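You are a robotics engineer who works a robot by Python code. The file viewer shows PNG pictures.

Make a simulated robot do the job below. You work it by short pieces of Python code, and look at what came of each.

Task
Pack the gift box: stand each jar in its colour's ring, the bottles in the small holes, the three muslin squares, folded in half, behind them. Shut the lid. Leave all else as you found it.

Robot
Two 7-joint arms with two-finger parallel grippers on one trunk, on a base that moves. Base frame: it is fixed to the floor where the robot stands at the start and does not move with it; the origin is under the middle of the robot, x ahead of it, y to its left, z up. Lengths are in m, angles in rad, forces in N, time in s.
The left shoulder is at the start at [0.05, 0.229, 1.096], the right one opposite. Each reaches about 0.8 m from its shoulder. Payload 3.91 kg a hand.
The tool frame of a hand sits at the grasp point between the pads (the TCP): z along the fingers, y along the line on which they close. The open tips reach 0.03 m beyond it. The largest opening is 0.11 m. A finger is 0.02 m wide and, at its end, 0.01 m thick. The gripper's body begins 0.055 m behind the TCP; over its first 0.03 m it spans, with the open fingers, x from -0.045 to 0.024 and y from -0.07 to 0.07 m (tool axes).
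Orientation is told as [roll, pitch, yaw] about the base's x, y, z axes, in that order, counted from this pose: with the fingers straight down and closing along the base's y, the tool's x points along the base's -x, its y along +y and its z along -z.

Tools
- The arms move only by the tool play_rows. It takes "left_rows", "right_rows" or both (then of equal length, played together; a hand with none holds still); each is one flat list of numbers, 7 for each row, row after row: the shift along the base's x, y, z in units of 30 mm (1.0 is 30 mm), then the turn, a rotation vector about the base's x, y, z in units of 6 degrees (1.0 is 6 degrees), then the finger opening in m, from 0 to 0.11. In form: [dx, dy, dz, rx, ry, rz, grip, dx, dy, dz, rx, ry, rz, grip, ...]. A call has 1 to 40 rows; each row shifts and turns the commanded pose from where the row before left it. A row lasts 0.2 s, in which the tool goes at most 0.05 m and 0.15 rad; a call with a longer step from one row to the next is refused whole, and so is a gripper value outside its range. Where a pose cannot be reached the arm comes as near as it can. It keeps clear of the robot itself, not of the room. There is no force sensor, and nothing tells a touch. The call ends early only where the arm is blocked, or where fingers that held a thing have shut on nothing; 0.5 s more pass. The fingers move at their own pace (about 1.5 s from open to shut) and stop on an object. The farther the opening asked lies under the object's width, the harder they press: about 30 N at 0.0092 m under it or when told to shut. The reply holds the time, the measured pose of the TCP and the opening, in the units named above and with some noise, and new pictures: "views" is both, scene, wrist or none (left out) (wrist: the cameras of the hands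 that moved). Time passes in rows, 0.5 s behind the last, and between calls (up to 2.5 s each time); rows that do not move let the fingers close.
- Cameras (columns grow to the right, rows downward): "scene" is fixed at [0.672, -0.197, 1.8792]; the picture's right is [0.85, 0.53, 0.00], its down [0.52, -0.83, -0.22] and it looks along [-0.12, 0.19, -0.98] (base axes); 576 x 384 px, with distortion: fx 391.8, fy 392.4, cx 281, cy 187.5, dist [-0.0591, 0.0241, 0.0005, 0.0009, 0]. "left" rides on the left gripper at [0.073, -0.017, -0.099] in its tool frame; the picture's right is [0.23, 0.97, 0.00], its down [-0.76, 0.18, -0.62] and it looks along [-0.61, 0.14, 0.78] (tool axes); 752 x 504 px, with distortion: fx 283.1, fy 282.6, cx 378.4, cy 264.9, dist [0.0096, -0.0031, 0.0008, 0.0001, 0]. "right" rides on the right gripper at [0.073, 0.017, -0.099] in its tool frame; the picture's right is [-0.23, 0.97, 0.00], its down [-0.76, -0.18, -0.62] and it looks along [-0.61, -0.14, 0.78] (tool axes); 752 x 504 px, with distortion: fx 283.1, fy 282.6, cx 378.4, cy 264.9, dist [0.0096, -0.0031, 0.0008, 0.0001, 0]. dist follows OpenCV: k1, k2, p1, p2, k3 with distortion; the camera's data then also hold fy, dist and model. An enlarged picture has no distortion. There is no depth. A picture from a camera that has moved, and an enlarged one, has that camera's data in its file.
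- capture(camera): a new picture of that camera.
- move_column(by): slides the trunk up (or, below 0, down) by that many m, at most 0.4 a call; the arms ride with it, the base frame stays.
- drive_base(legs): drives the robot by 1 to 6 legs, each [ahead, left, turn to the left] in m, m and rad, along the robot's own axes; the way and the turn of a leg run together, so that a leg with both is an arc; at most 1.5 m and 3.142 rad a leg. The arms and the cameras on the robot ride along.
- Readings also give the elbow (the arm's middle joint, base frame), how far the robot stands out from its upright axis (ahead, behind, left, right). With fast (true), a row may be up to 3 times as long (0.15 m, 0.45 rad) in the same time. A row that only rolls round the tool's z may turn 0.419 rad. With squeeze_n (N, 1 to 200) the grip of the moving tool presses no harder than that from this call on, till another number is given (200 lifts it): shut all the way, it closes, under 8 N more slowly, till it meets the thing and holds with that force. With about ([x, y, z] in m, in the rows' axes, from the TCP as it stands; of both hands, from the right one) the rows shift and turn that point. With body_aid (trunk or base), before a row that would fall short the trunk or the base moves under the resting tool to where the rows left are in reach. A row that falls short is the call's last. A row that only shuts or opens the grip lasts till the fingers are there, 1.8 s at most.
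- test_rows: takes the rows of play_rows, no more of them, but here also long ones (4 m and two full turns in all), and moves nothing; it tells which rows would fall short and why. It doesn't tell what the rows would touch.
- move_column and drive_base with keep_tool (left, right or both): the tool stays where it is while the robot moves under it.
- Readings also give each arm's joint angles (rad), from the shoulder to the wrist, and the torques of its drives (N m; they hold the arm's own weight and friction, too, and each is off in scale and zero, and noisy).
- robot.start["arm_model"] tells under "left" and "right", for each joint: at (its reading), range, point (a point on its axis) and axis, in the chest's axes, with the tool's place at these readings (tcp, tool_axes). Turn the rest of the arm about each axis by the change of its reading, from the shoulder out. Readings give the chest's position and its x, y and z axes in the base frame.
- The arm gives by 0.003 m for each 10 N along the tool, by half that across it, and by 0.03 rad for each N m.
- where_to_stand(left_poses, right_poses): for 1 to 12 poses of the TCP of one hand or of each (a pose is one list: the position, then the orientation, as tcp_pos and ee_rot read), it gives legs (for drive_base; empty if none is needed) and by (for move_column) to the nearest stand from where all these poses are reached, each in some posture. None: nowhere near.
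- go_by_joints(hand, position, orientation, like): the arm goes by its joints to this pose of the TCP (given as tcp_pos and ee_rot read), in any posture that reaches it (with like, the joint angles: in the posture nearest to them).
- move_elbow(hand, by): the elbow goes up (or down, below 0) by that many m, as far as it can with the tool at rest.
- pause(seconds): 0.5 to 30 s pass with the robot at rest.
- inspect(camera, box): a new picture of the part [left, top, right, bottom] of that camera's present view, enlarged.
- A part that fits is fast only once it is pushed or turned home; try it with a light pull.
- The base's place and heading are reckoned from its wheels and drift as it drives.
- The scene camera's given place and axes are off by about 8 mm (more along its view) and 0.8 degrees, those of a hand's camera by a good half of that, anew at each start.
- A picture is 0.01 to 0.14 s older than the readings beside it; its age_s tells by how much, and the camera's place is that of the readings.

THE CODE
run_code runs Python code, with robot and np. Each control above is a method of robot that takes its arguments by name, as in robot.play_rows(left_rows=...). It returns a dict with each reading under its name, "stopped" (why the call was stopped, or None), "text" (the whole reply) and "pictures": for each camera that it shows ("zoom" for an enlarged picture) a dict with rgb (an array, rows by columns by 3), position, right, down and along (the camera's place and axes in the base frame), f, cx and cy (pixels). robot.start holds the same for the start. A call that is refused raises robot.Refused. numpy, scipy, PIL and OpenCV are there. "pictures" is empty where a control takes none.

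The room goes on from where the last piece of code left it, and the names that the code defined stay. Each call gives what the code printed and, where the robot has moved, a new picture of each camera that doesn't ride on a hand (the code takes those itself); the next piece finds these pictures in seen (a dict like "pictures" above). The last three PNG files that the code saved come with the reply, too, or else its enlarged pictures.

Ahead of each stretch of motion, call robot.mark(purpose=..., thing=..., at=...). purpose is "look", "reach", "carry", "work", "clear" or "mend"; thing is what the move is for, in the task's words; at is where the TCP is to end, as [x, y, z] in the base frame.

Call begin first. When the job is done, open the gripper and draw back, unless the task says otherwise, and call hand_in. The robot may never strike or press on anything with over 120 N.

Request:
begin()

```text
The code runs in /workdir/runs/start0.
t: 0.0
left_tcp_pos: [0.4017, 0.1042, 1.1204]
left_ee_rot: [-0.002, 0.009, 0.002]
left_width: 0.11
left_joint angles: [2.135, 0.543, -1.593, 1.705, -1.04, 1.765, -1.93]
left_joint torques: [9.29, -0.15, 5.58, -2.02, 0.05, -0.02, 0.02]
left_elbow: [0.2831, 0.372, 1.243]
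right_tcp_pos: [0.5209, -0.2818, 1.0465]
right_ee_rot: [-0.002, -0.002, 0.002]
right_width: 0.11
right_joint angles: [1.997, 0.778, -1.785, 1.391, -1.293, 1.712, -2.543]
right_joint torques: [13.82, -2.29, 6.81, -2.42, 0.04, -0.02, -0.02]
right_elbow: [0.2649, -0.433, 1.1889]
trunk travel left (down, up): [-0.316, 0.187]
robot x, y, heading: [-0.0011, -0.0006, 0.002]
stands out: [0.57, 0.3, 0.43, 0.5]
chest position: [0.0002, 0.0001, 1.0961]
chest axes: [[1.0, 0.0, 0.0], [0.0, 1.0, 0.0], [0.0, 0.0, 1.0]]
at 0 s; pictures: scene
```

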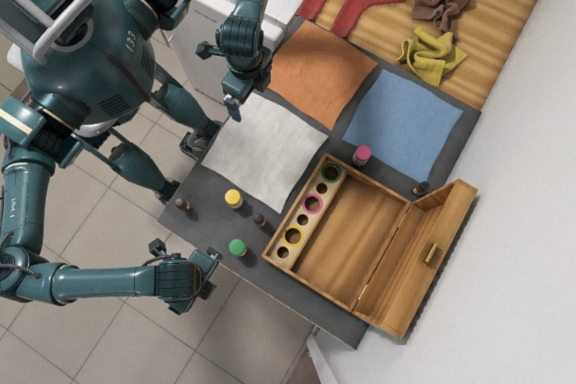

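```python
import numpy as np, cv2
from PIL import Image
s=robot.start
print(s.keys())
for k,v in s.items():
    if k not in('pictures','text'): print(k,v)
print({k:(v if k!='rgb' else v.shape) for k,v in s['pictures']['scene'].items()})
r=robot.inspect(camera='scene',box=[140,130,380,290]); Image.fromarray(r['pictures']['zoom']['rgb']).save('a.png')
print({k:(v if k!='rgb' else v.shape) for k,v in r['pictures']['zoom'].items()})
for c in('left','right'):
    r=robot.capture(camera=c); Image.fromarray(r['pictures'][c]['rgb']).save(c+'.png')
    print({k:(v if k!='rgb' else v.shape) for k,v in r['pictures'][c].items()})
```

```text
dict_keys(['stopped', 'text', 't', 'left_tcp_pos', 'left_ee_rot', 'left_width', 'left_joint angles', 'left_joint torques', 'left_elbow', 'right_tcp_pos', 'right_ee_rot', 'right_width', 'right_joint angles', 'right_joint torques', 'right_elbow', 'trunk travel left (down, up)', 'robot x, y, heading', 'stands out', 'chest position', 'chest axes', 'pictures', 'arm_model'])
stopped None
t 0.0
left_tcp_pos [0.4017, 0.1042, 1.1204]
left_ee_rot [-0.002, 0.009, 0.002]
left_width 0.11
left_joint angles [2.135, 0.543, -1.593, 1.705, -1.04, 1.765, -1.93]
left_joint torques [9.29, -0.15, 5.58, -2.02, 0.05, -0.02, 0.02]
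left_elbow [0.2831, 0.372, 1.243]
right_tcp_pos [0.5209, -0.2818, 1.0465]
right_ee_rot [-0.002, -0.002, 0.002]
right_width 0.11
right_joint angles [1.997, 0.778, -1.785, 1.391, -1.293, 1.712, -2.543]
right_joint torques [13.82, -2.29, 6.81, -2.42, 0.04, -0.02, -0.02]
right_elbow [0.2649, -0.433, 1.1889]
trunk travel left (down, up) [-0.316, 0.187]
robot x, y, heading [-0.0011, -0.0006, 0.002]
stands out [0.57, 0.3, 0.43, 0.5]
chest position [0.0002, 0.0001, 1.0961]
chest axes [[1.0, 0.0, 0.0], [0.0, 1.0, 0.0], [0.0, 0.0, 1.0]]
arm_model {'left': {'at': [2.13471, 0.54297, -1.59401, 1.70554, -1.04091, 1.7654, -1.92981], 'range': [[-1.15192, 2.96706], [-0.40143, 2.56563], [-2.56563, 2.56563], [0.03491, 2.51327], [-2.86234, 2.86234], [-2.00713, 2.00713], [-3.00197, 3.00197]], 'point': [[0.05, 0.1646, 0.0], [0.05, 0.229, 0.0], [0.1173, 0.277, 0.0426], [0.2833, 0.372, 0.147], [0.3322, 0.2919, 0.1753], [0.4032, 0.1047, 0.2146], [0.4027, 0.1046, 0.1596]], 'axis': [[0.0, -1.0, 0.0], [-0.5346, 0.0, 0.8451], [-0.7236, -0.5166, -0.4577], [0.5242, 0.0199, -0.8513], [-0.3477, 0.9176, -0.1926], [0.9357, 0.3526, -0.0093], [0.009, 0.0026, 1.0]], 'slides': [False, False, False, False, False, False, False], 'tcp': [0.4015, 0.1042, 0.0246], 'tool_axes': [[-1.0, -0.0013, 0.009], [-0.0013, 1.0, -0.0026], [-0.009, -0.0026, -1.0]]}, 'right': {'at': [1.99648, 0.77877, -1.78495, 1.39103, -1.29381, 1.71182, -2.54364], 'range': [[-1.15192, 2.96706], [-0.40143, 2.56563], [-2.56563, 2.56563], [0.03491, 2.51327], [-2.86234, 2.86234], [-2.00713, 2.00713], [-3.00197, 3.00197]], 'point': [[0.05, -0.1646, 0.0], [0.05, -0.229, 0.0], [0.1103, -0.2943, 0.0273], [0.2652, -0.4328, 0.0929], [0.3539, -0.3955, 0.1119], [0.5206, -0.2815, 0.1407], [0.5207, -0.2816, 0.0857]], 'axis': [[0.0, -1.0, 0.0], [0.4129, 0.0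, -0.9108], [0.6483, -0.7024, 0.2939], [-0.2676, 0.1512, 0.9516], [0.8173, 0.5588, 0.141], [-0.5641, 0.8257, -0.0025], [0.0017, -0.0018, -1.0]], 'slides': [False, False, False, False, False, False, False], 'tcp': [0.5209, -0.2819, -0.0493], 'tool_axes': [[-1.0, -0.0013, -0.0017], [-0.0013, 1.0, -0.0018], [0.0017, -0.0018, -1.0]]}}
{'position': array([ 0.672 , -0.197 ,  1.8792]), 'right': array([0.8484, 0.5294, 0.    ]), 'down': array([ 0.5164, -0.8276, -0.22  ]), 'along': array([-0.1165,  0.1867, -0.9755]), 'f': 391.8, 'cx': 281.0, 'cy': 187.5, 'fy': 392.4, 'dist': array([-0.0591,  0.0241,  0.0005,  0.0009,  0.    ]), 'model': 'radial', 'age_s': 0.102, 'rgb': (384, 576, 3)}
{'position': array([ 0.672 , -0.197 ,  1.8792]), 'right': array([0.8484, 0.5294, 0.    ]), 'down': array([ 0.5164, -0.8276, -0.22  ]), 'along': array([-0.1165,  0.1867, -0.9755]), 'f': 931.4, 'cx': 339.2, 'cy': 137.8, 'age_s': 0.102, 'rgb': (384, 576, 3)}
{'position': array([0.3286, 0.0874, 1.22  ]), 'right': array([-2.279e-01,  9.737e-01,  4.000e-04]), 'down': array([0.7671, 0.1793, 0.616 ]), 'along': array([ 0.5997,  0.1407, -0.7878]), 'f': 283.1, 'cx': 378.4, 'cy': 264.9, 'fy': 282.6, 'dist': array([ 0.0096, -0.0031,  0.0008,  0.0001,  0.    ]), 'model': 'radial', 'age_s': 0.104, 'rgb': (504, 752, 3)}
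{'position': array([ 0.4468, -0.2649,  1.1452]), 'right': array([ 2.266e-01,  9.739e-01, -6.000e-04]), 'down': array([ 0.7607, -0.1767,  0.6246]), 'along': array([ 0.6083, -0.1419, -0.781 ]), 'f': 283.1, 'cx': 378.4, 'cy': 264.9, 'fy': 282.6, 'dist': array([ 0.0096, -0.0031,  0.0008,  0.0001,  0.    ]), 'model': 'radial', 'age_s': 0.105, 'rgb': (504, 752, 3)}
at 0 s; pictures: a.png, left.png, right.png
```

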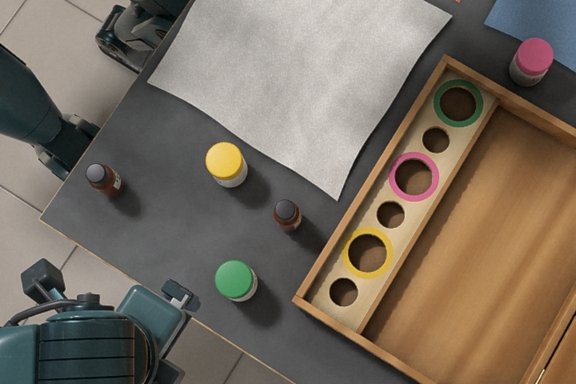

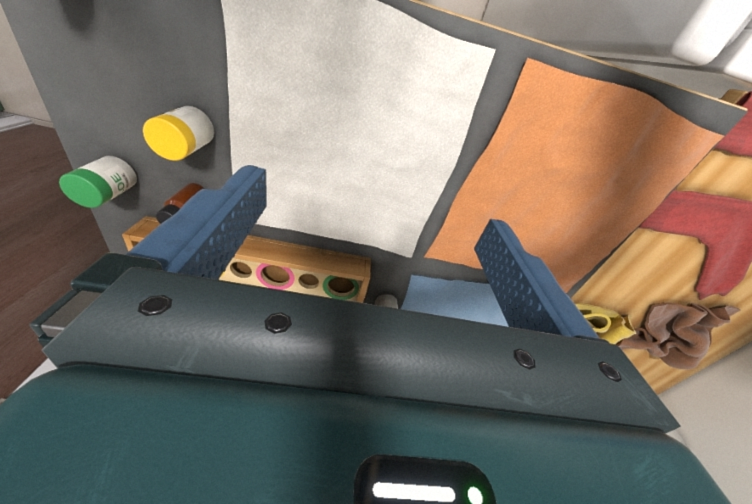

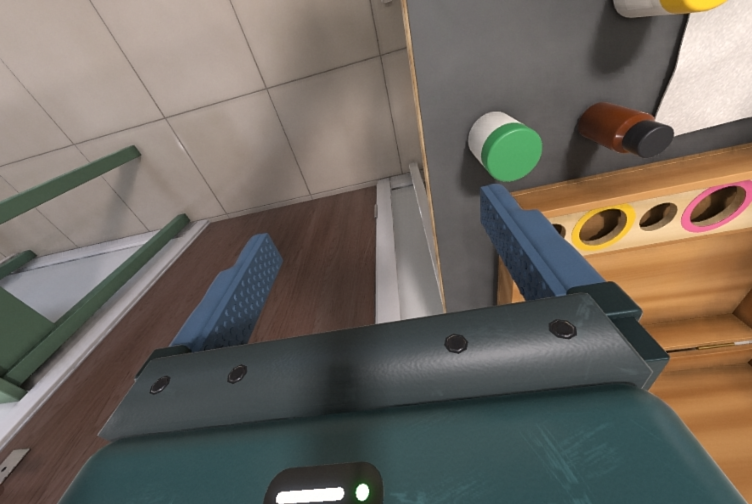

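```python
def zoom(cam,box,name=None,scale=None):
    r=robot.inspect(camera=cam,box=box); p=r['pictures']['zoom']
    if name:
        im=Image.fromarray(p['rgb'])
        if scale: im=im.resize((int(im.width*scale),int(im.height*scale)),Image.LANCZOS)
        im.save(name)
    return p
Z1=zoom('scene',[250,130,490,350],'a.png',2)
Z2=zoom('scene',[190,10,480,215],'b.png',2)
Z3=zoom('scene',[150,160,300,280],'c.png',2)
for Z in (Z1,Z2,Z3): print(Z['rgb'].shape,Z['f'],Z['cx'],Z['cy'])
L0=robot.capture(camera='left')['pictures']['left']; R0=robot.capture(camera='right')['pictures']['right']; S0=robot.capture(camera='scene')['pictures']['scene']
```

```text
(384, 576, 3) 671.6 131.9 99.9
(384, 576, 3) 719.0 186.1 332.9
(384, 576, 3) 1244.0 467.7 87.9
at 0 s; pictures: a.png, b.png, c.png
```

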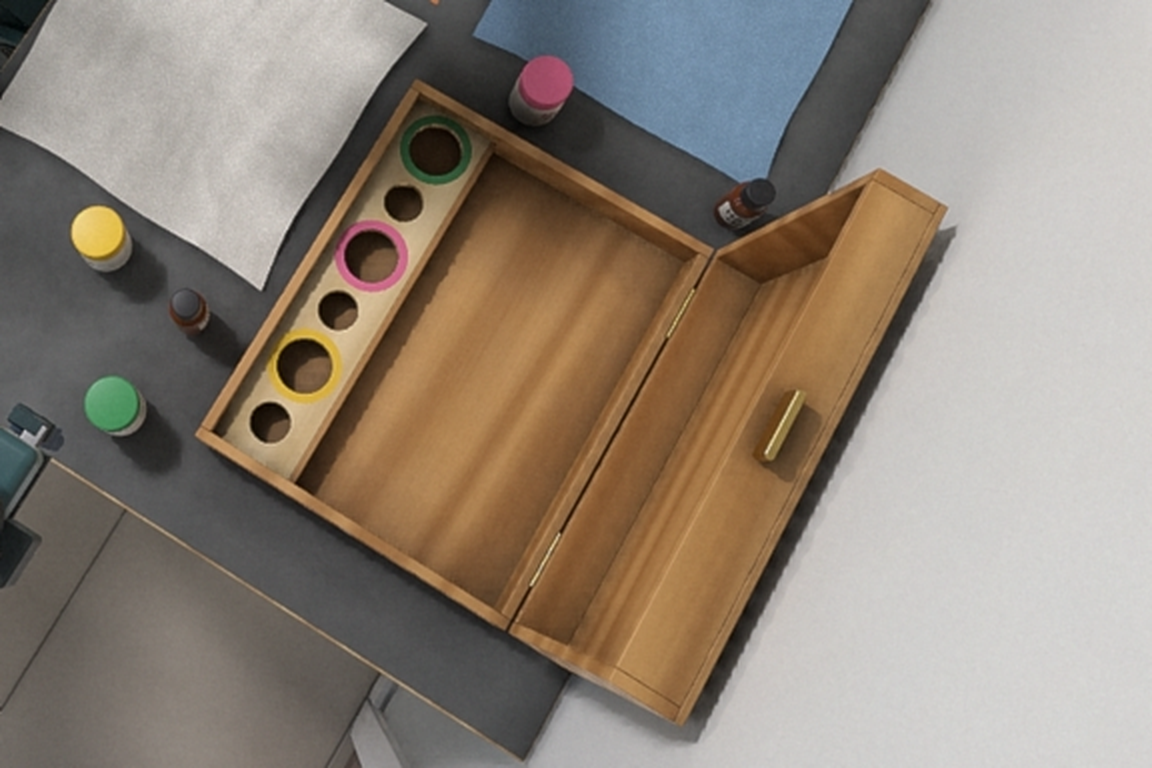

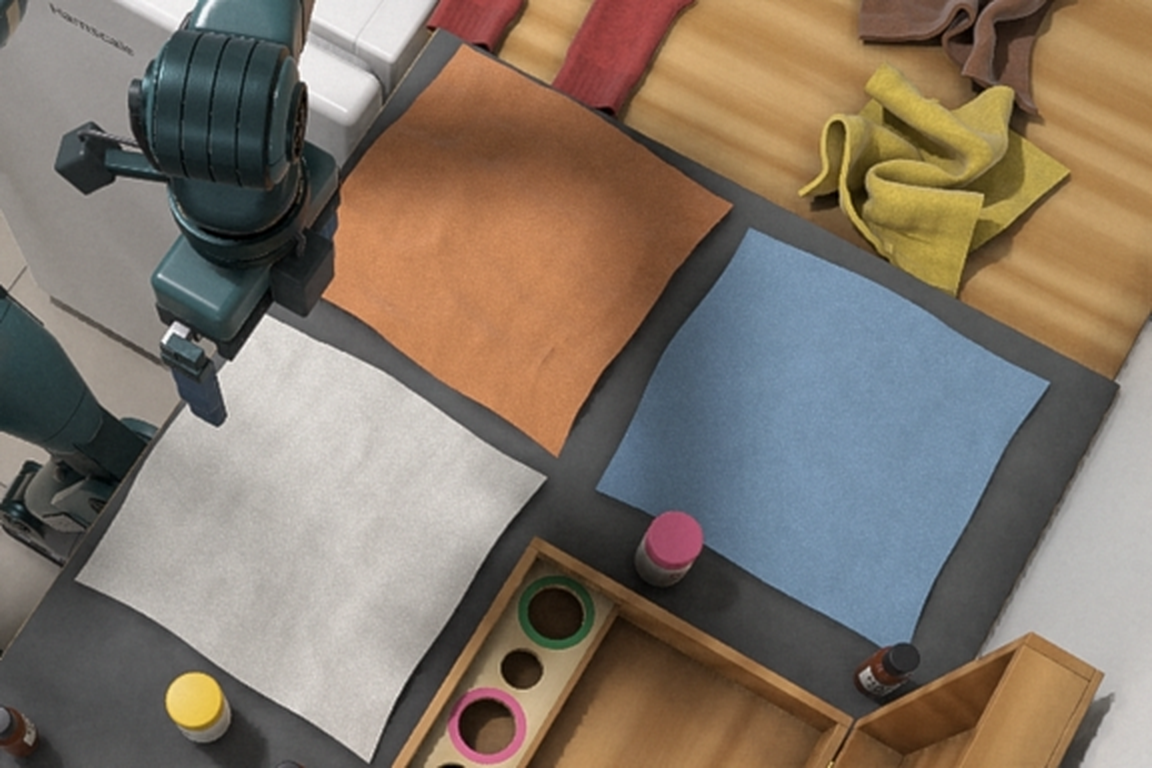

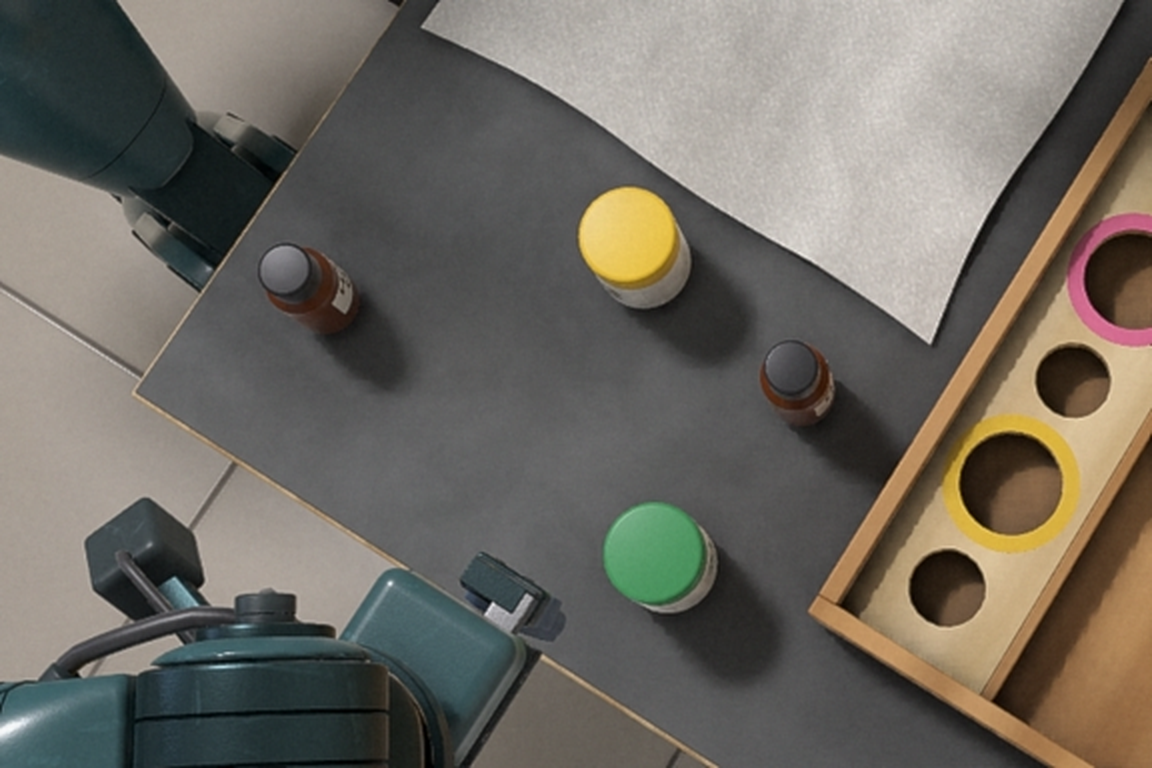

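```python
def ray(p,u,v):
    f=p['f']; fy=p.get('fy',f)
    if 'dist' in p:
        K=np.array([[f,0,p['cx']],[0,fy,p['cy']],[0,0,1.]])
        x,y=cv2.undistortPoints(np.array([[[u,v]]],float),K,np.array(p['dist'],float))[0,0]
    else: x,y=(u-p['cx'])/f,(v-p['cy'])/fy
    d=np.array(p['along'])+x*np.array(p['right'])+y*np.array(p['down'])
    return np.array(p['position'],float),d/np.linalg.norm(d)
def proj(p,X):
    X=np.atleast_2d(X)-np.array(p['position'])
    c=np.stack([X@p['right'],X@p['down'],X@p['along']],1)
    f=p['f']; fy=p.get('fy',f)
    K=np.array([[f,0,p['cx']],[0,fy,p['cy']],[0,0,1.]])
    return cv2.projectPoints(c,np.zeros(3),np.zeros(3),K,np.array(p.get('dist',np.zeros(5)),float))[0][:,0]
def onz(p,u,v,z):
    o,d=ray(p,u,v); return o+d*(z-o[2])/d[2]
def tri(*obs):
    A=np.zeros((3,3));b=np.zeros(3);R=[]
    for p,u,v in obs:
        o,d=ray(p,u,v);M=np.eye(3)-np.outer(d,d);A+=M;b+=M@o;R.append((o,M))
    X=np.linalg.solve(A,b)
    return X,[round(float(np.linalg.norm(M@(X-o))),4) for o,M in R]
def h(p,u,v,s=2): return (p,(u+.5)/s-.5,(v+.5)/s-.5)
np.set_printoptions(precision=4,suppress=True,linewidth=150)
print('green',tri(h(Z3,654,551),(L0,83,188),(R0,513,151)))
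print('green SR',tri(h(Z3,654,551),(R0,513,151)))
print('green SL',tri(h(Z3,654,551),(L0,83,188)))
print('yellow',tri(h(Z3,627,233),(L0,165,138)))
print('b2',tri(h(Z3,790,366),(R0,656,140)))
print('white FL',tri(h(Z2,547,479),(L0,411,257)))
print('white FR',tri(h(Z3,933,345),(R0,657,118)))
print('orange FR',tri(h(Z2,557,457),(L0,423,259)))
print('blue NR',tri(h(Z2,596,489),(L0,411,276)))
print('orange NL',tri(h(Z2,463,45),(L0,726,135)))
print('yring',tri(h(Z3,1012,483),(R0,603,226)))
print('pring',tri(h(Z1,372,256),(R0,718,206),(L0,276,275)))
print('gring',tri(h(Z1,436,149),(L0,343,288)))
print('boxcorner NR',tri(h(Z3,809,610),(L0,123,234)))
print('boxcorner NL',tri(h(Z1,416,80),(L0,371,259)))
A=zoom('left',[40,70,300,290],'a.png',1.5);B=zoom('right',[440,80,752,300],'b.png',1.5);C=zoom('left',[200,200,500,330],'c.png',1.5)
```

```text
green (array([ 0.5334, -0.1916,  0.9255]), [0.0115, 0.0117, 0.0093])
green SR (array([ 0.5393, -0.1882,  0.9237]), [0.0084, 0.0084])
green SL (array([ 0.5361, -0.2005,  0.9136]), [0.0087, 0.0087])
yellow (array([ 0.4584, -0.1013,  0.9115]), [0.0081, 0.0081])
b2 (array([ 0.5459, -0.1046,  0.9461]), [0.0085, 0.0085])
white FL (array([0.5839, 0.1985, 0.8459]), [0.0039, 0.0039])
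white FR (array([ 0.5713, -0.0526,  0.8683]), [0.0201, 0.0201])
orange FR (array([0.5815, 0.2174, 0.8486]), [0.0044, 0.0044])
blue NR (array([0.6196, 0.2094, 0.8503]), [0.0037, 0.0037])
orange NL (array([0.3308, 0.4747, 0.8737]), [0.0156, 0.0156])
yring (array([ 0.6404, -0.0921,  0.9052]), [0.0087, 0.0087])
pring (array([0.6364, 0.0024, 0.9006]), [0.0104, 0.0104, 0.009])
gring (array([0.644 , 0.1004, 0.882 ]), [0.0025, 0.0025])
boxcorner NR (array([ 0.6002, -0.1868,  0.9027]), [0.0066, 0.0066])
boxcorner NL (array([0.5994, 0.1423, 0.8548]), [0.0042, 0.0042])
at 0 s; pictures: a.png, b.png, c.png
```

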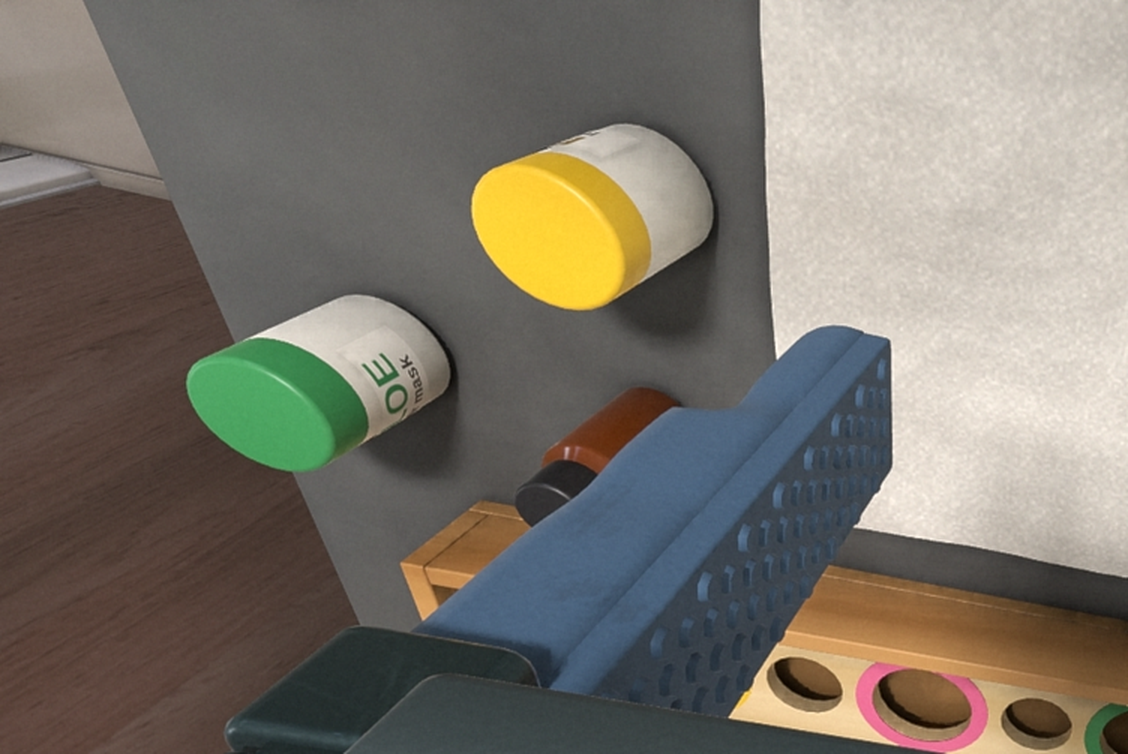

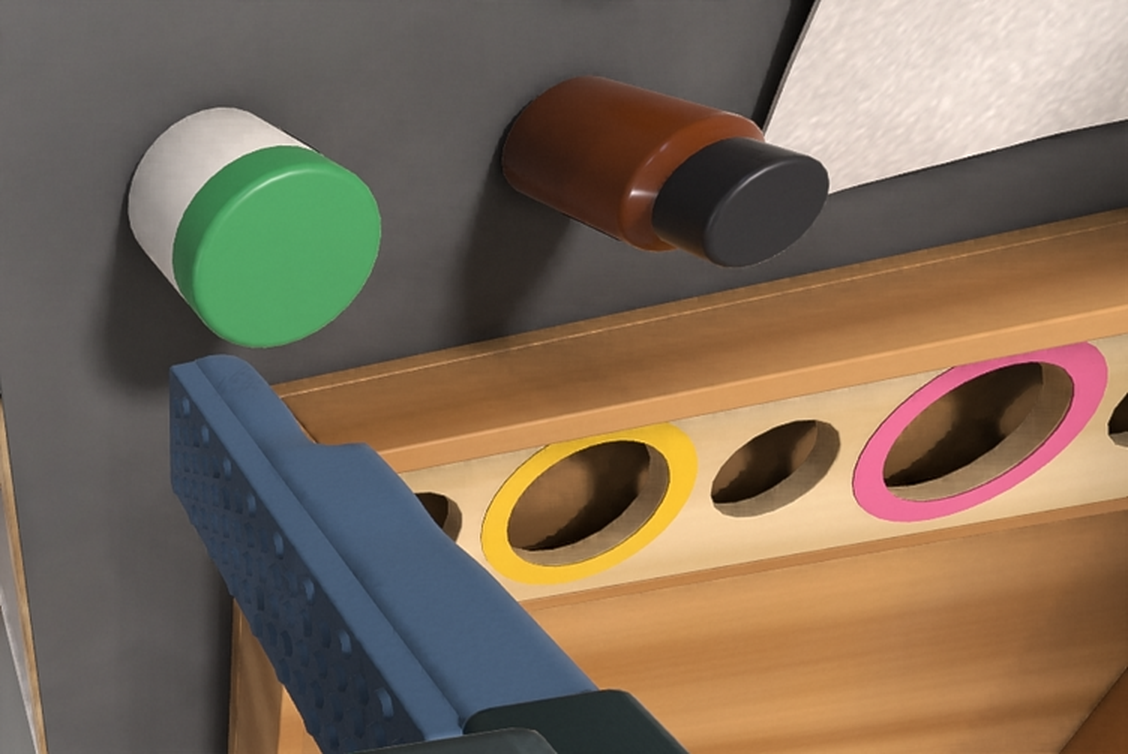

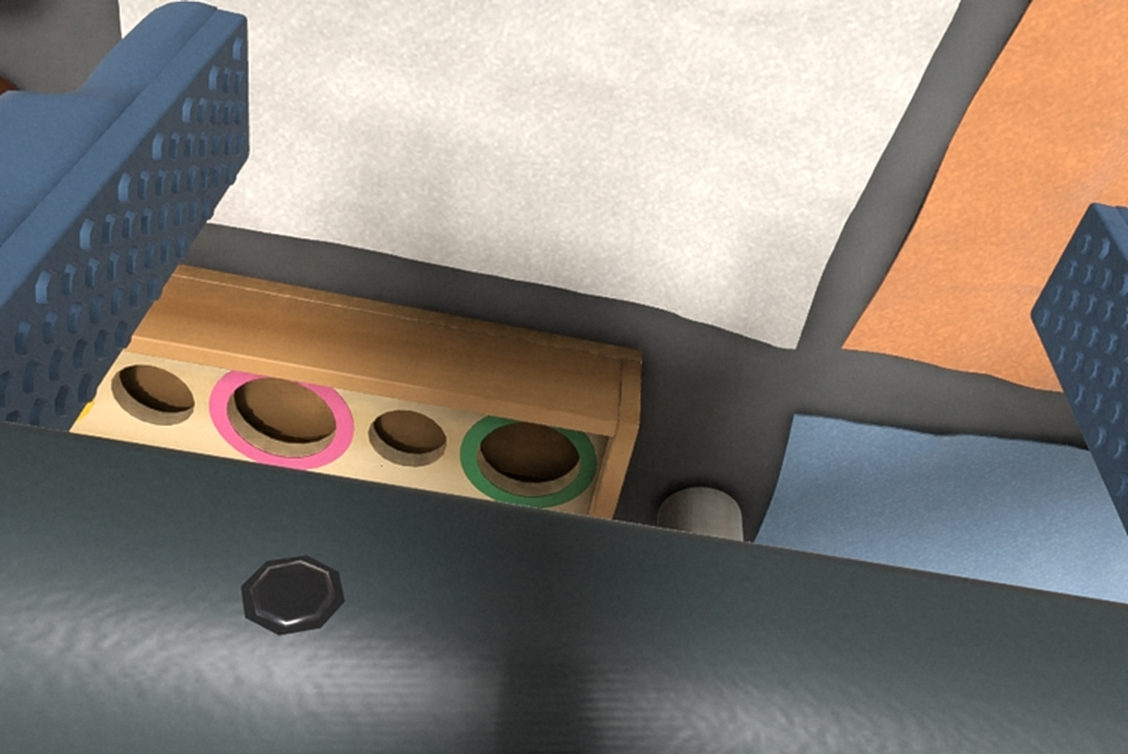

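```python
Zs=zoom('scene',[0,0,300,200],'a.png',2)
LF=zoom('left',[200,140,540,290],'b.png',1.5)
RF=zoom('right',[210,160,540,300],'c.png',1.5)
for Z in (LF,RF,A,B,C): print(Z['rgb'].shape,Z['f'],Z['cx'],Z['cy'])
for n,(u,v,z) in dict(footR=(180,185,0.05),footL=(222,127,0.05),footL2=(186,150,0.05),wm_bot=(170,45,0.0),wm_top=(283,30,0.85),tabNR=(158,219,0.85),tabFR=(356,348,0.85),matFL=(480,111,0.85),matNL=(298,16,0.85)).items(): print(n,onz(S0,u,v,z))
```

```text
(503, 752, 3) 627.9 394.4 362.4
(503, 752, 3) 646.8 383.6 331.4
(503, 752, 3) 648.2 850.8 445.9
(503, 752, 3) 648.0 -119.6 422.9
(503, 752, 3) 711.5 446.9 251.5
footR [ 0.0344 -0.0939  0.05  ]
footL [0.0414 0.2591 0.05  ]
footL2 [-0.0425  0.066   0.05  ]
wm_bot [-0.4835  0.5155  0.    ]
wm_top [0.2986 0.4124 0.85  ]
tabNR [ 0.3166 -0.2462  0.85  ]
tabFR [ 0.9238 -0.2481  0.85  ]
matFL [0.9133 0.4916 0.85  ]
matNL [0.3114 0.4776 0.85  ]
at 0 s; pictures: a.png, b.png, c.png
```

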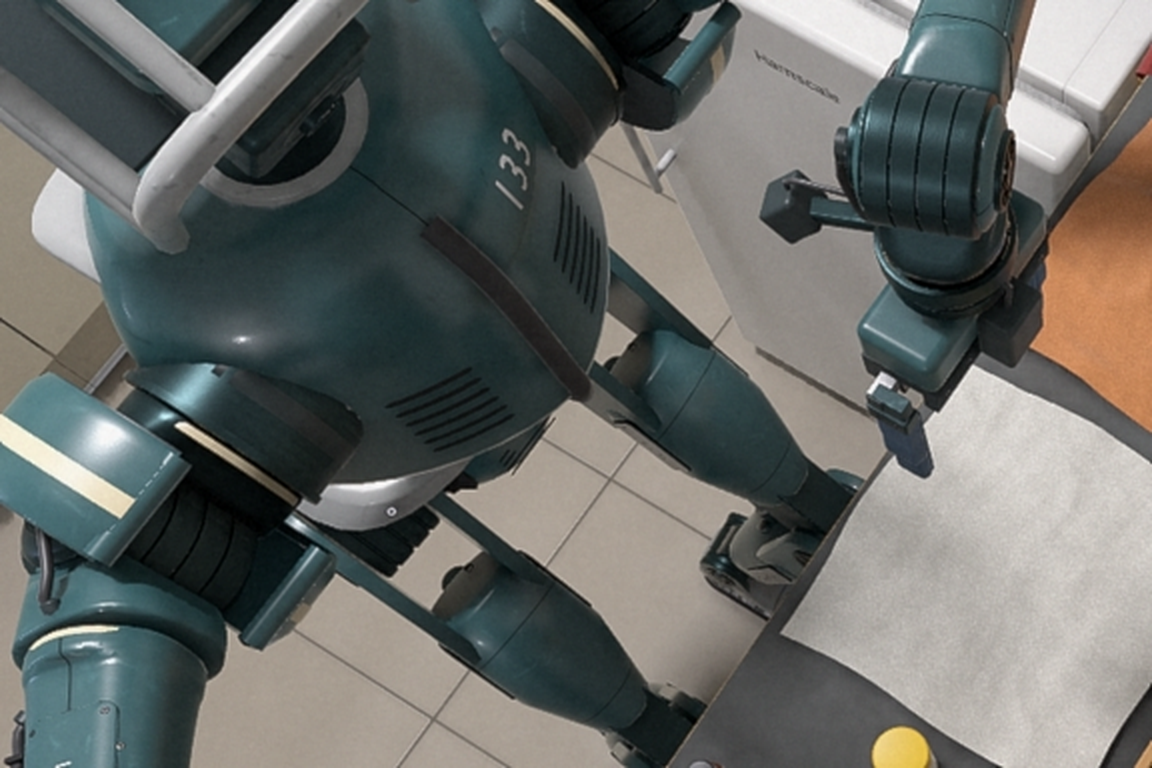

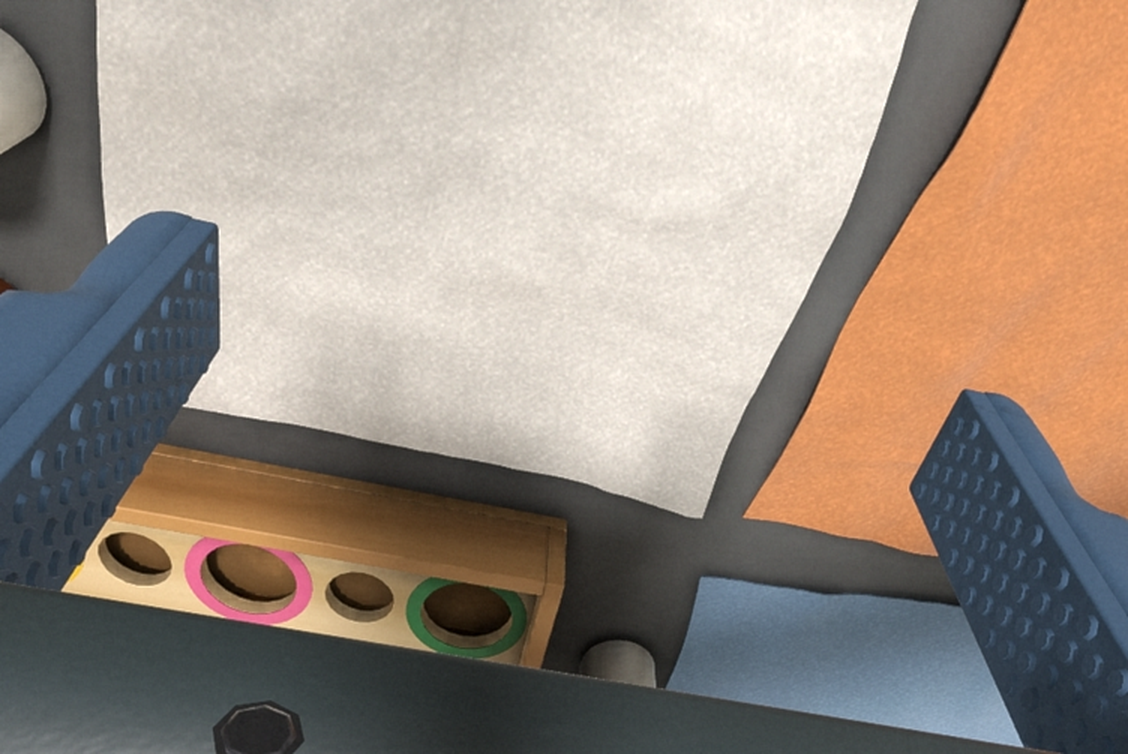

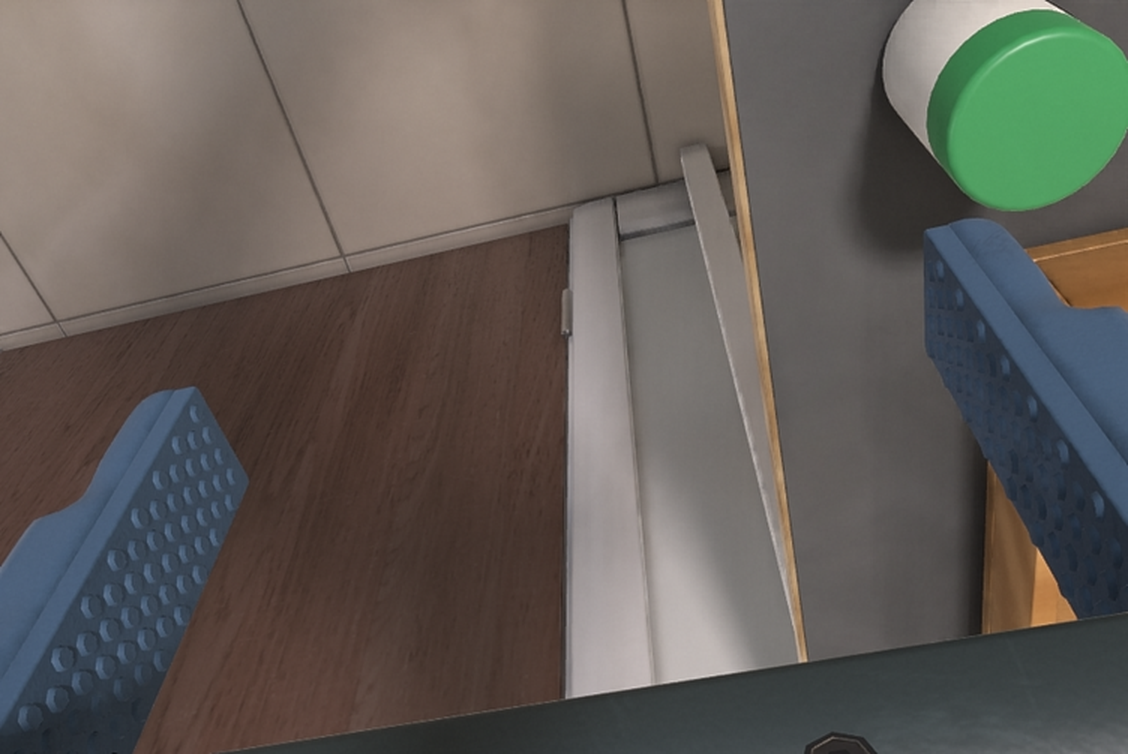

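```python
from scipy.spatial.transform import Rotation as Rot
from scipy.optimize import least_squares
R_DOWN=np.diag([-1.,1,-1])
def Rtool(rpy): return Rot.from_euler('xyz',rpy).as_matrix()@R_DOWN
def rpy_of(R): return Rot.from_matrix(R@R_DOWN.T).as_euler('xyz')
NOM={}
for hand,P in(('left',L0),('right',R0)):
    R=Rtool(s[hand+'_ee_rot']);t=np.array(s[hand+'_tcp_pos'])
    print(hand,R.T@(P['position']-t),R.T@P['right'],R.T@P['down'],R.T@P['along'])
    pts=np.array([[.01,-.055,.03],[-.01,-.055,.03],[.01,.055,.03],[-.01,.055,.03]])@R.T+t
    print((proj(LF if hand=='left' else RF,pts)+.5)*1.5-.5)
print(onz(*h(Zs,757,348),0.0),onz(*h(Zs,866,413),0.0),onz(*h(Zs,1055,172),0.88),onz(*h(Zs,745,0),0.88))
```

```text
left [ 0.074  -0.0169 -0.0989] [ 0.2259  0.9742 -0.0003] [-0.7619  0.1765 -0.6232] [-0.607   0.1411  0.7821]
[[229.4898 275.3159]
 [230.4679 395.5814]
 [940.6798 425.1976]
 [888.2511 522.7049]]
right [ 0.0739  0.0169 -0.0989] [-0.2285  0.9734 -0.0009] [-0.7616 -0.1795 -0.6227] [-0.6065 -0.1416  0.7825]
[[216.3429 376.0648]
 [270.6585 476.4401]
 [948.8752 219.2524]
 [948.2453 343.3092]]
[-0.2233  0.3769  0.    ] [-0.0386  0.3763  0.    ] [0.3064 0.3508 0.88  ] [0.0165 0.3499 0.88  ]
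at 0 s; pictures: none, as the robot has not moved
```

```python
def tag(p,cam,rd=None):
    p=dict(p);p['cam']=cam
    if cam!='scene':
        p['R']=Rtool(rd[cam+'_ee_rot']);p['t']=np.array(rd[cam+'_tcp_pos'])
    return p
CAM_T={'left':np.array([0.0739,-0.0169,-0.0989]),'right':np.array([0.0739,0.0169,-0.0989])}
CAL={c:np.zeros(6) for c in('scene','left','right')}
def cor(p,cal=None):
    c=(cal or CAL)[p['cam']]; q=dict(p)
    M=np.stack([p['right'],p['down'],p['along']],1)
    q['position']=np.array(p['position'])+M@c[:3]
    M2=M@Rot.from_rotvec(c[3:]).as_matrix()
    q['right'],q['down'],q['along']=M2.T
    return q
Z1,Z2,Z3,Zs,S0=[tag(z,'scene') for z in(Z1,Z2,Z3,Zs,S0)]
A,C,LF,L0=[tag(z,'left',s) for z in(A,C,LF,L0)]
B,RF,R0=[tag(z,'right',s) for z in(B,RF,R0)]
OBS=[]
def add(p,sc,sig,**kw):
    for k,(u,v) in kw.items(): OBS.append((k,p,(u+.5)/sc-.5,(v+.5)/sc-.5,sig))
add(Z3,2,1.2,green=(654,551),yellow=(627,233),b2=(790,366),b1=(285,268),wFR=(933,345),wNR=(420,27),boxNR=(809,610),yring=(1012,483),h1=(948,587),h2=(1073,380))
add(Z2,2,1,wFL=(547,479),oFR=(557,457),bNR=(596,489),oNL=(463,45),oFL=(734,206),bNL=(749,228),bFL=(1050,382))
add(Z1,2,1,boxNL=(416,80),gring=(436,149),h3=(403,203),pring=(372,256),h2=(338,311),yring=(305,366),h1=(270,422))
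add(A,1.5,2,green=(261,411),yellow=(548,238),boxNR=(401,564),h2=(804,684),pring=(922,705),h3=(1036,725))
add(C,1.5,1.5,wFL=(796,349),oFR=(842,348),bNR=(795,415),boxNL=(640,425),gring=(529,459),h3=(407,438),pring=(281,417),h2=(153,395))
add(L0,1,1.5,oNL=(726,135),wNL=(496,49),oNR=(526,58))
add(B,1.5,2,green=(286,256),b2=(766,215),yring=(589,503),h2=(775,468),pring=(980,431))
FOBS=[]
def addf(p,sc,w,pts):
    for (sx,sy),(u,v) in zip([(1,-1),(-1,-1),(1,1),(-1,1)],pts): FOBS.append((p,sx,sy,w,(u+.5)/sc-.5,(v+.5)/sc-.5))
addf(LF,1.5,.11,[(217,224),(219,349),(967,391),(910,488)])
addf(RF,1.5,.11,[(196,387),(249,482),(924,230),(926,353)])
SOBS=[(L0,[(155,305),(277,323),(525,358),(610,371)]),(R0,[(160,385),(237,374),(456,343),(562,329)])]
PLANES={'table':['wFR','wNR','wFL','oFR','bNR','oNL','oFL','bNL','bFL','wNL','oNR'],'tray':['yring','pring','gring','h1','h2','h3'],'rim':['boxNR','boxNL'],'jar':['green','yellow'],'bot':['b1','b2']}
Z0={'table':.85,'tray':.88,'rim':.9,'jar':.92,'bot':.94}
def BA(verbose=True):
    global PT,ZP
    names=sorted({o[0] for o in OBS}); pl=list(PLANES)
    pof={n:k for k in pl for n in PLANES[k]}
    x0=[CAL['scene'],CAL['left'],CAL['right'],[0.01,0.03,0.],[0.024,-0.065,0.025,0.048],[Z0[k] for k in pl]]
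    for n in names:
        o=[o for o in OBS if o[0]==n][0]; x0.append(onz(o[1],o[2],o[3],Z0.get(pof.get(n),.9)))
    # per-view arm pose error
    views=sorted({(o[1]['cam'],)+tuple(np.round(o[1]['t'],3)) for o in OBS if o[1]['cam']!='scene'})
    x0.append(np.zeros(6*len(views)))
    x0=np.concatenate(x0); n0=25+len(pl); n1=n0+3*len(names)
    def res(x,show=False):
        cal={'scene':x[:6],'left':x[6:12],'right':x[12:18]}; fg=x[18:21]; sg=x[21:25]; zp=dict(zip(pl,x[25:n0]))
        P=dict(zip(names,x[n0:n1].reshape(-1,3))); V=dict(zip(views,x[n1:].reshape(-1,6))); r=[]
        r+=list(x[:3]/[.008,.008,.014])+list(x[3:6]/.014)
        for c in('left','right'): r+=list(cal[c][:3]/[.0045,.0045,.007])+list(cal[c][3:]/.008)
        r+=list((fg-[.01,.03,0])/[.001,.0007,.0005]); r+=[(sg[0]-.024)/.003]
        for v in V.values(): r+=list(v[:3]/.0015)+list(v[3:]/.004)
        cache={}
        for n,p,u,v,sig in OBS:
            if id(p) not in cache:
                q=cor(p,cal)
                if p['cam']!='scene':
                    e=V[(p['cam'],)+tuple(np.round(p['t'],3))]; E=Rot.from_rotvec(e[3:]).as_matrix()
                    q['position']=p['t']+e[:3]+E@(q['position']-p['t'])
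                    for k in('right','down','along'): q[k]=E@q[k]
                cache[id(p)]=q
            d=(proj(cache[id(p)],P[n])[0]-[u,v])/sig; r+=list(d)
            if show and np.abs(d).max()>1.5: print(n,p['cam'],d)
        for p,sx,sy,w,u,v in FOBS:
            X=p['t']+p['R']@[sx*fg[0],sy*(w/2+fg[2]),fg[1]]; d=(proj(cor(p,cal),X)[0]-[u,v])/2; r+=list(d)
            if show and np.abs(d).max()>1.5: print('finger',p['cam'],d)
        for p,pts in SOBS:
            X=p['t']+np.array([[sg[0],y,sg[1]] for y in(-sg[3],-sg[2],sg[2],sg[3])])@p['R'].T
            d=(proj(cor(p,cal),X)-np.array(pts))/2; r+=list(d.ravel())
            if show and np.abs(d).max()>1.5: print('screw',p['cam'],d.ravel())
        for n in names:
            if n in pof: r.append((P[n][2]-zp[pof[n]])/(.0015 if pof[n]=='table' else .0005))
        return np.array(r)
    sol=least_squares(res,x0,x_scale=0.01,loss='soft_l1',f_scale=2.); x=sol.x
    for i,c in enumerate(('scene','left','right')): CAL[c]=x[6*i:6*i+6].copy()
    PT=dict(zip(names,x[n0:n1].reshape(-1,3))); ZP=dict(zip(pl,x[25:n0]))
    if verbose:
        res(x,True); print('cost',sol.cost,CAL,x[18:25],ZP)
        for v,e in zip(views,x[n1:].reshape(-1,6)): print(v[0],np.array(v[1:]),e)
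        for n in names: print(n,PT[n])
BA()
```

```text
cost 8.541049781944649 {'scene': array([-0.0018, -0.0016,  0.0039,  0.0173, -0.0058,  0.0013]), 'left': array([-0.0012,  0.0037,  0.007 , -0.0105,  0.0008, -0.0047]), 'right': array([ 0.0036, -0.0016, -0.0001, -0.0012, -0.0011, -0.0007])} [ 0.0096  0.03    0.0001  0.0229 -0.0624  0.025   0.0454] {'table': np.float64(0.8840727585595546), 'tray': np.float64(0.9115830324700732), 'rim': np.float64(0.9255421141594452), 'jar': np.float64(0.9388138802076617), 'bot': np.float64(0.9497987777422277)}
left [0.402 0.104 1.12 ] [ 0.0009  0.0003  0.0003 -0.0003 -0.0025  0.0027]
right [ 0.521 -0.282  1.046] [-0.0008 -0.0003 -0.0002 -0.001   0.0005 -0.    ]
b1 [ 0.3539 -0.1685  0.9498]
b2 [ 0.5379 -0.0992  0.9498]
bFL [0.8486 0.4566 0.8841]
bNL [0.598  0.4511 0.8841]
bNR [0.604  0.2046 0.8839]
boxNL [0.5884 0.1363 0.9255]
boxNR [ 0.5905 -0.1705  0.9256]
green [ 0.5298 -0.1833  0.9388]
gring [0.6278 0.1007 0.9116]
h1 [ 0.6295 -0.1347  0.9116]
h2 [ 0.6289 -0.041   0.9114]
h3 [0.6281 0.0531 0.9116]
oFL [0.5792 0.4616 0.8841]
oFR [0.5668 0.2118 0.8836]
oNL [0.3288 0.4744 0.8843]
oNR [0.319  0.2264 0.8841]
pring [0.6284 0.0062 0.9117]
wFL [0.5704 0.1938 0.8844]
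wFR [ 0.5723 -0.0541  0.8841]
wNL [0.3194 0.1955 0.8841]
wNR [ 0.3197 -0.0532  0.8841]
yellow [ 0.4546 -0.0872  0.9389]
yring [ 0.6294 -0.0875  0.9116]
at 0 s; pictures: none, as the robot has not moved
```

```python
cZs,cZ1,cZ2,cZ3,cS0=[cor(z) for z in(Zs,Z1,Z2,Z3,S0)]
for n,(u,v),zs in [('chestfront',(590,395),(.9,.95,1.0)),('pelvis',(548,425),(.7,.8,.9)),('hip',(440,500),(.7,.8,.9)),('kneeR',(540,570),(.35,.45,.55)),('kneeL',(710,350),(.35,.45,.55)),('footL',(860,485),(0.03,.1)),('footLb',(705,560),(0.0,.05)),('wm',(757,348),(0,)),('wm',(866,413),(0,)),('wmtop',(1055,172),(.85,.9)),('wmtop',(745,0),(.85,.9))]:
    print(n,[onz(*h(cZs,u,v),z) for z in zs])
zt=.884
for n,(u,v),z in [('tabNR',(158,219),zt),('tabFR',(356,348),zt),('matFL',(480,111),zt),('matNL',(298,16),zt)]: print(n,onz(cS0,u,v,z))
for n,(u,v),z in [('boxFR',(507,628),.9255),('boxFL',(715,251),.9255),('inFR',(500,608),.9255),('inFL',(697,254),.9255),('divR',(296,482),.912),('divL',(494,150),.912),('pink',(546,81),.939),('b3',(761,192),.95),('hinge1',(683,313),.9255),('hinge2',(545,560),.9255)]: print(n,onz(*h(cZ1,u,v),z))
for n,(u,v) in [('lidR',(655,703)),('lidL',(878,170)),('lidR2',(616,667)),('lidtopR',(683,724)),('lidtopL',(947,208)),('handle1',(769,462)),('handle2',(801,391))]: print(n,[onz(*h(cZ1,u,v),z) for z in(1.1,1.15,1.2)])
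Z4=zoom('scene',[380,160,490,350],'a.png',2)
Z5=zoom('scene',[400,230,460,280],'b.png',2)
Z6=zoom('scene',[335,130,445,205],'c.png',2)
```

```text
chestfront [array([0.1031, 0.021 , 0.9   ]), array([0.1321, 0.0099, 0.95  ]), array([ 0.1612, -0.0012,  1.    ])]
pelvis [array([-0.0272,  0.023 ,  0.7   ]), array([0.0321, 0.0043, 0.8   ]), array([ 0.0913, -0.0143,  0.9   ])]
hip [array([-0.0644, -0.0829,  0.7   ]), array([-0.002 , -0.0925,  0.8   ]), array([ 0.0604, -0.1021,  0.9   ])]
kneeR [array([-0.1369, -0.0565,  0.35  ]), array([-0.084 , -0.0656,  0.45  ]), array([-0.0312, -0.0747,  0.55  ])]
kneeL [array([-0.1319,  0.2619,  0.35  ]), array([-0.0794,  0.2319,  0.45  ]), array([-0.0268,  0.2019,  0.55  ])]
footL [array([-0.0089,  0.3011,  0.03  ]), array([0.0168, 0.2822, 0.1   ])]
footLb [array([-0.1386,  0.1063,  0.    ]), array([-0.117 ,  0.0983,  0.05  ])]
wm [array([-0.2607,  0.4047,  0.    ])]
wm [array([-0.0733,  0.4032,  0.    ])]
wmtop [array([0.2748, 0.3849, 0.85  ]), array([0.294 , 0.3566, 0.9   ])]
wmtop [array([-0.0292,  0.3864,  0.85  ]), array([0.0049, 0.358 , 0.9   ])]
tabNR [ 0.3111 -0.2321  0.884 ]
tabFR [ 0.8968 -0.2336  0.884 ]
matFL [0.8886 0.482  0.884 ]
matNL [0.3031 0.474  0.884 ]
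boxFR [ 0.8382 -0.1679  0.9255]
boxFL [0.8372 0.1372 0.9255]
inFR [ 0.8278 -0.1592  0.9255]
inFL [0.8272 0.1284 0.9255]
divR [ 0.6667 -0.1607  0.912 ]
divL [0.6647 0.1234 0.912 ]
pink [0.6712 0.1802 0.939 ]
b3 [0.8408 0.1838 0.95  ]
hinge1 [0.8387 0.0851 0.9255]
hinge2 [ 0.8383 -0.1156  0.9255]
lidR [array([ 0.8946, -0.1644,  1.1   ]), array([ 0.88  , -0.1664,  1.15  ]), array([ 0.8655, -0.1685,  1.2   ])]
lidL [array([0.8659, 0.1711, 1.1   ]), array([0.8532, 0.1474, 1.15  ]), array([0.8406, 0.1238, 1.2   ])]
lidR2 [array([ 0.8677, -0.1593,  1.1   ]), array([ 0.8549, -0.1616,  1.15  ]), array([ 0.8421, -0.164 ,  1.2   ])]
lidtopR [array([ 0.9125, -0.1659,  1.1   ]), array([ 0.8968, -0.1678,  1.15  ]), array([ 0.8811, -0.1697,  1.2   ])]
lidtopL [array([0.9107, 0.1715, 1.1   ]), array([0.8951, 0.1478, 1.15  ]), array([0.8796, 0.1241, 1.2   ])]
handle1 [array([ 0.8886, -0.0164,  1.1   ]), array([ 0.8744, -0.0279,  1.15  ]), array([ 0.8603, -0.0395,  1.2   ])]
handle2 [array([0.8859, 0.0291, 1.1   ]), array([0.872 , 0.0146, 1.15  ]), array([0.858 , 0.0001, 1.2   ])]
at 0 s; pictures: a.png, b.png, c.png
```

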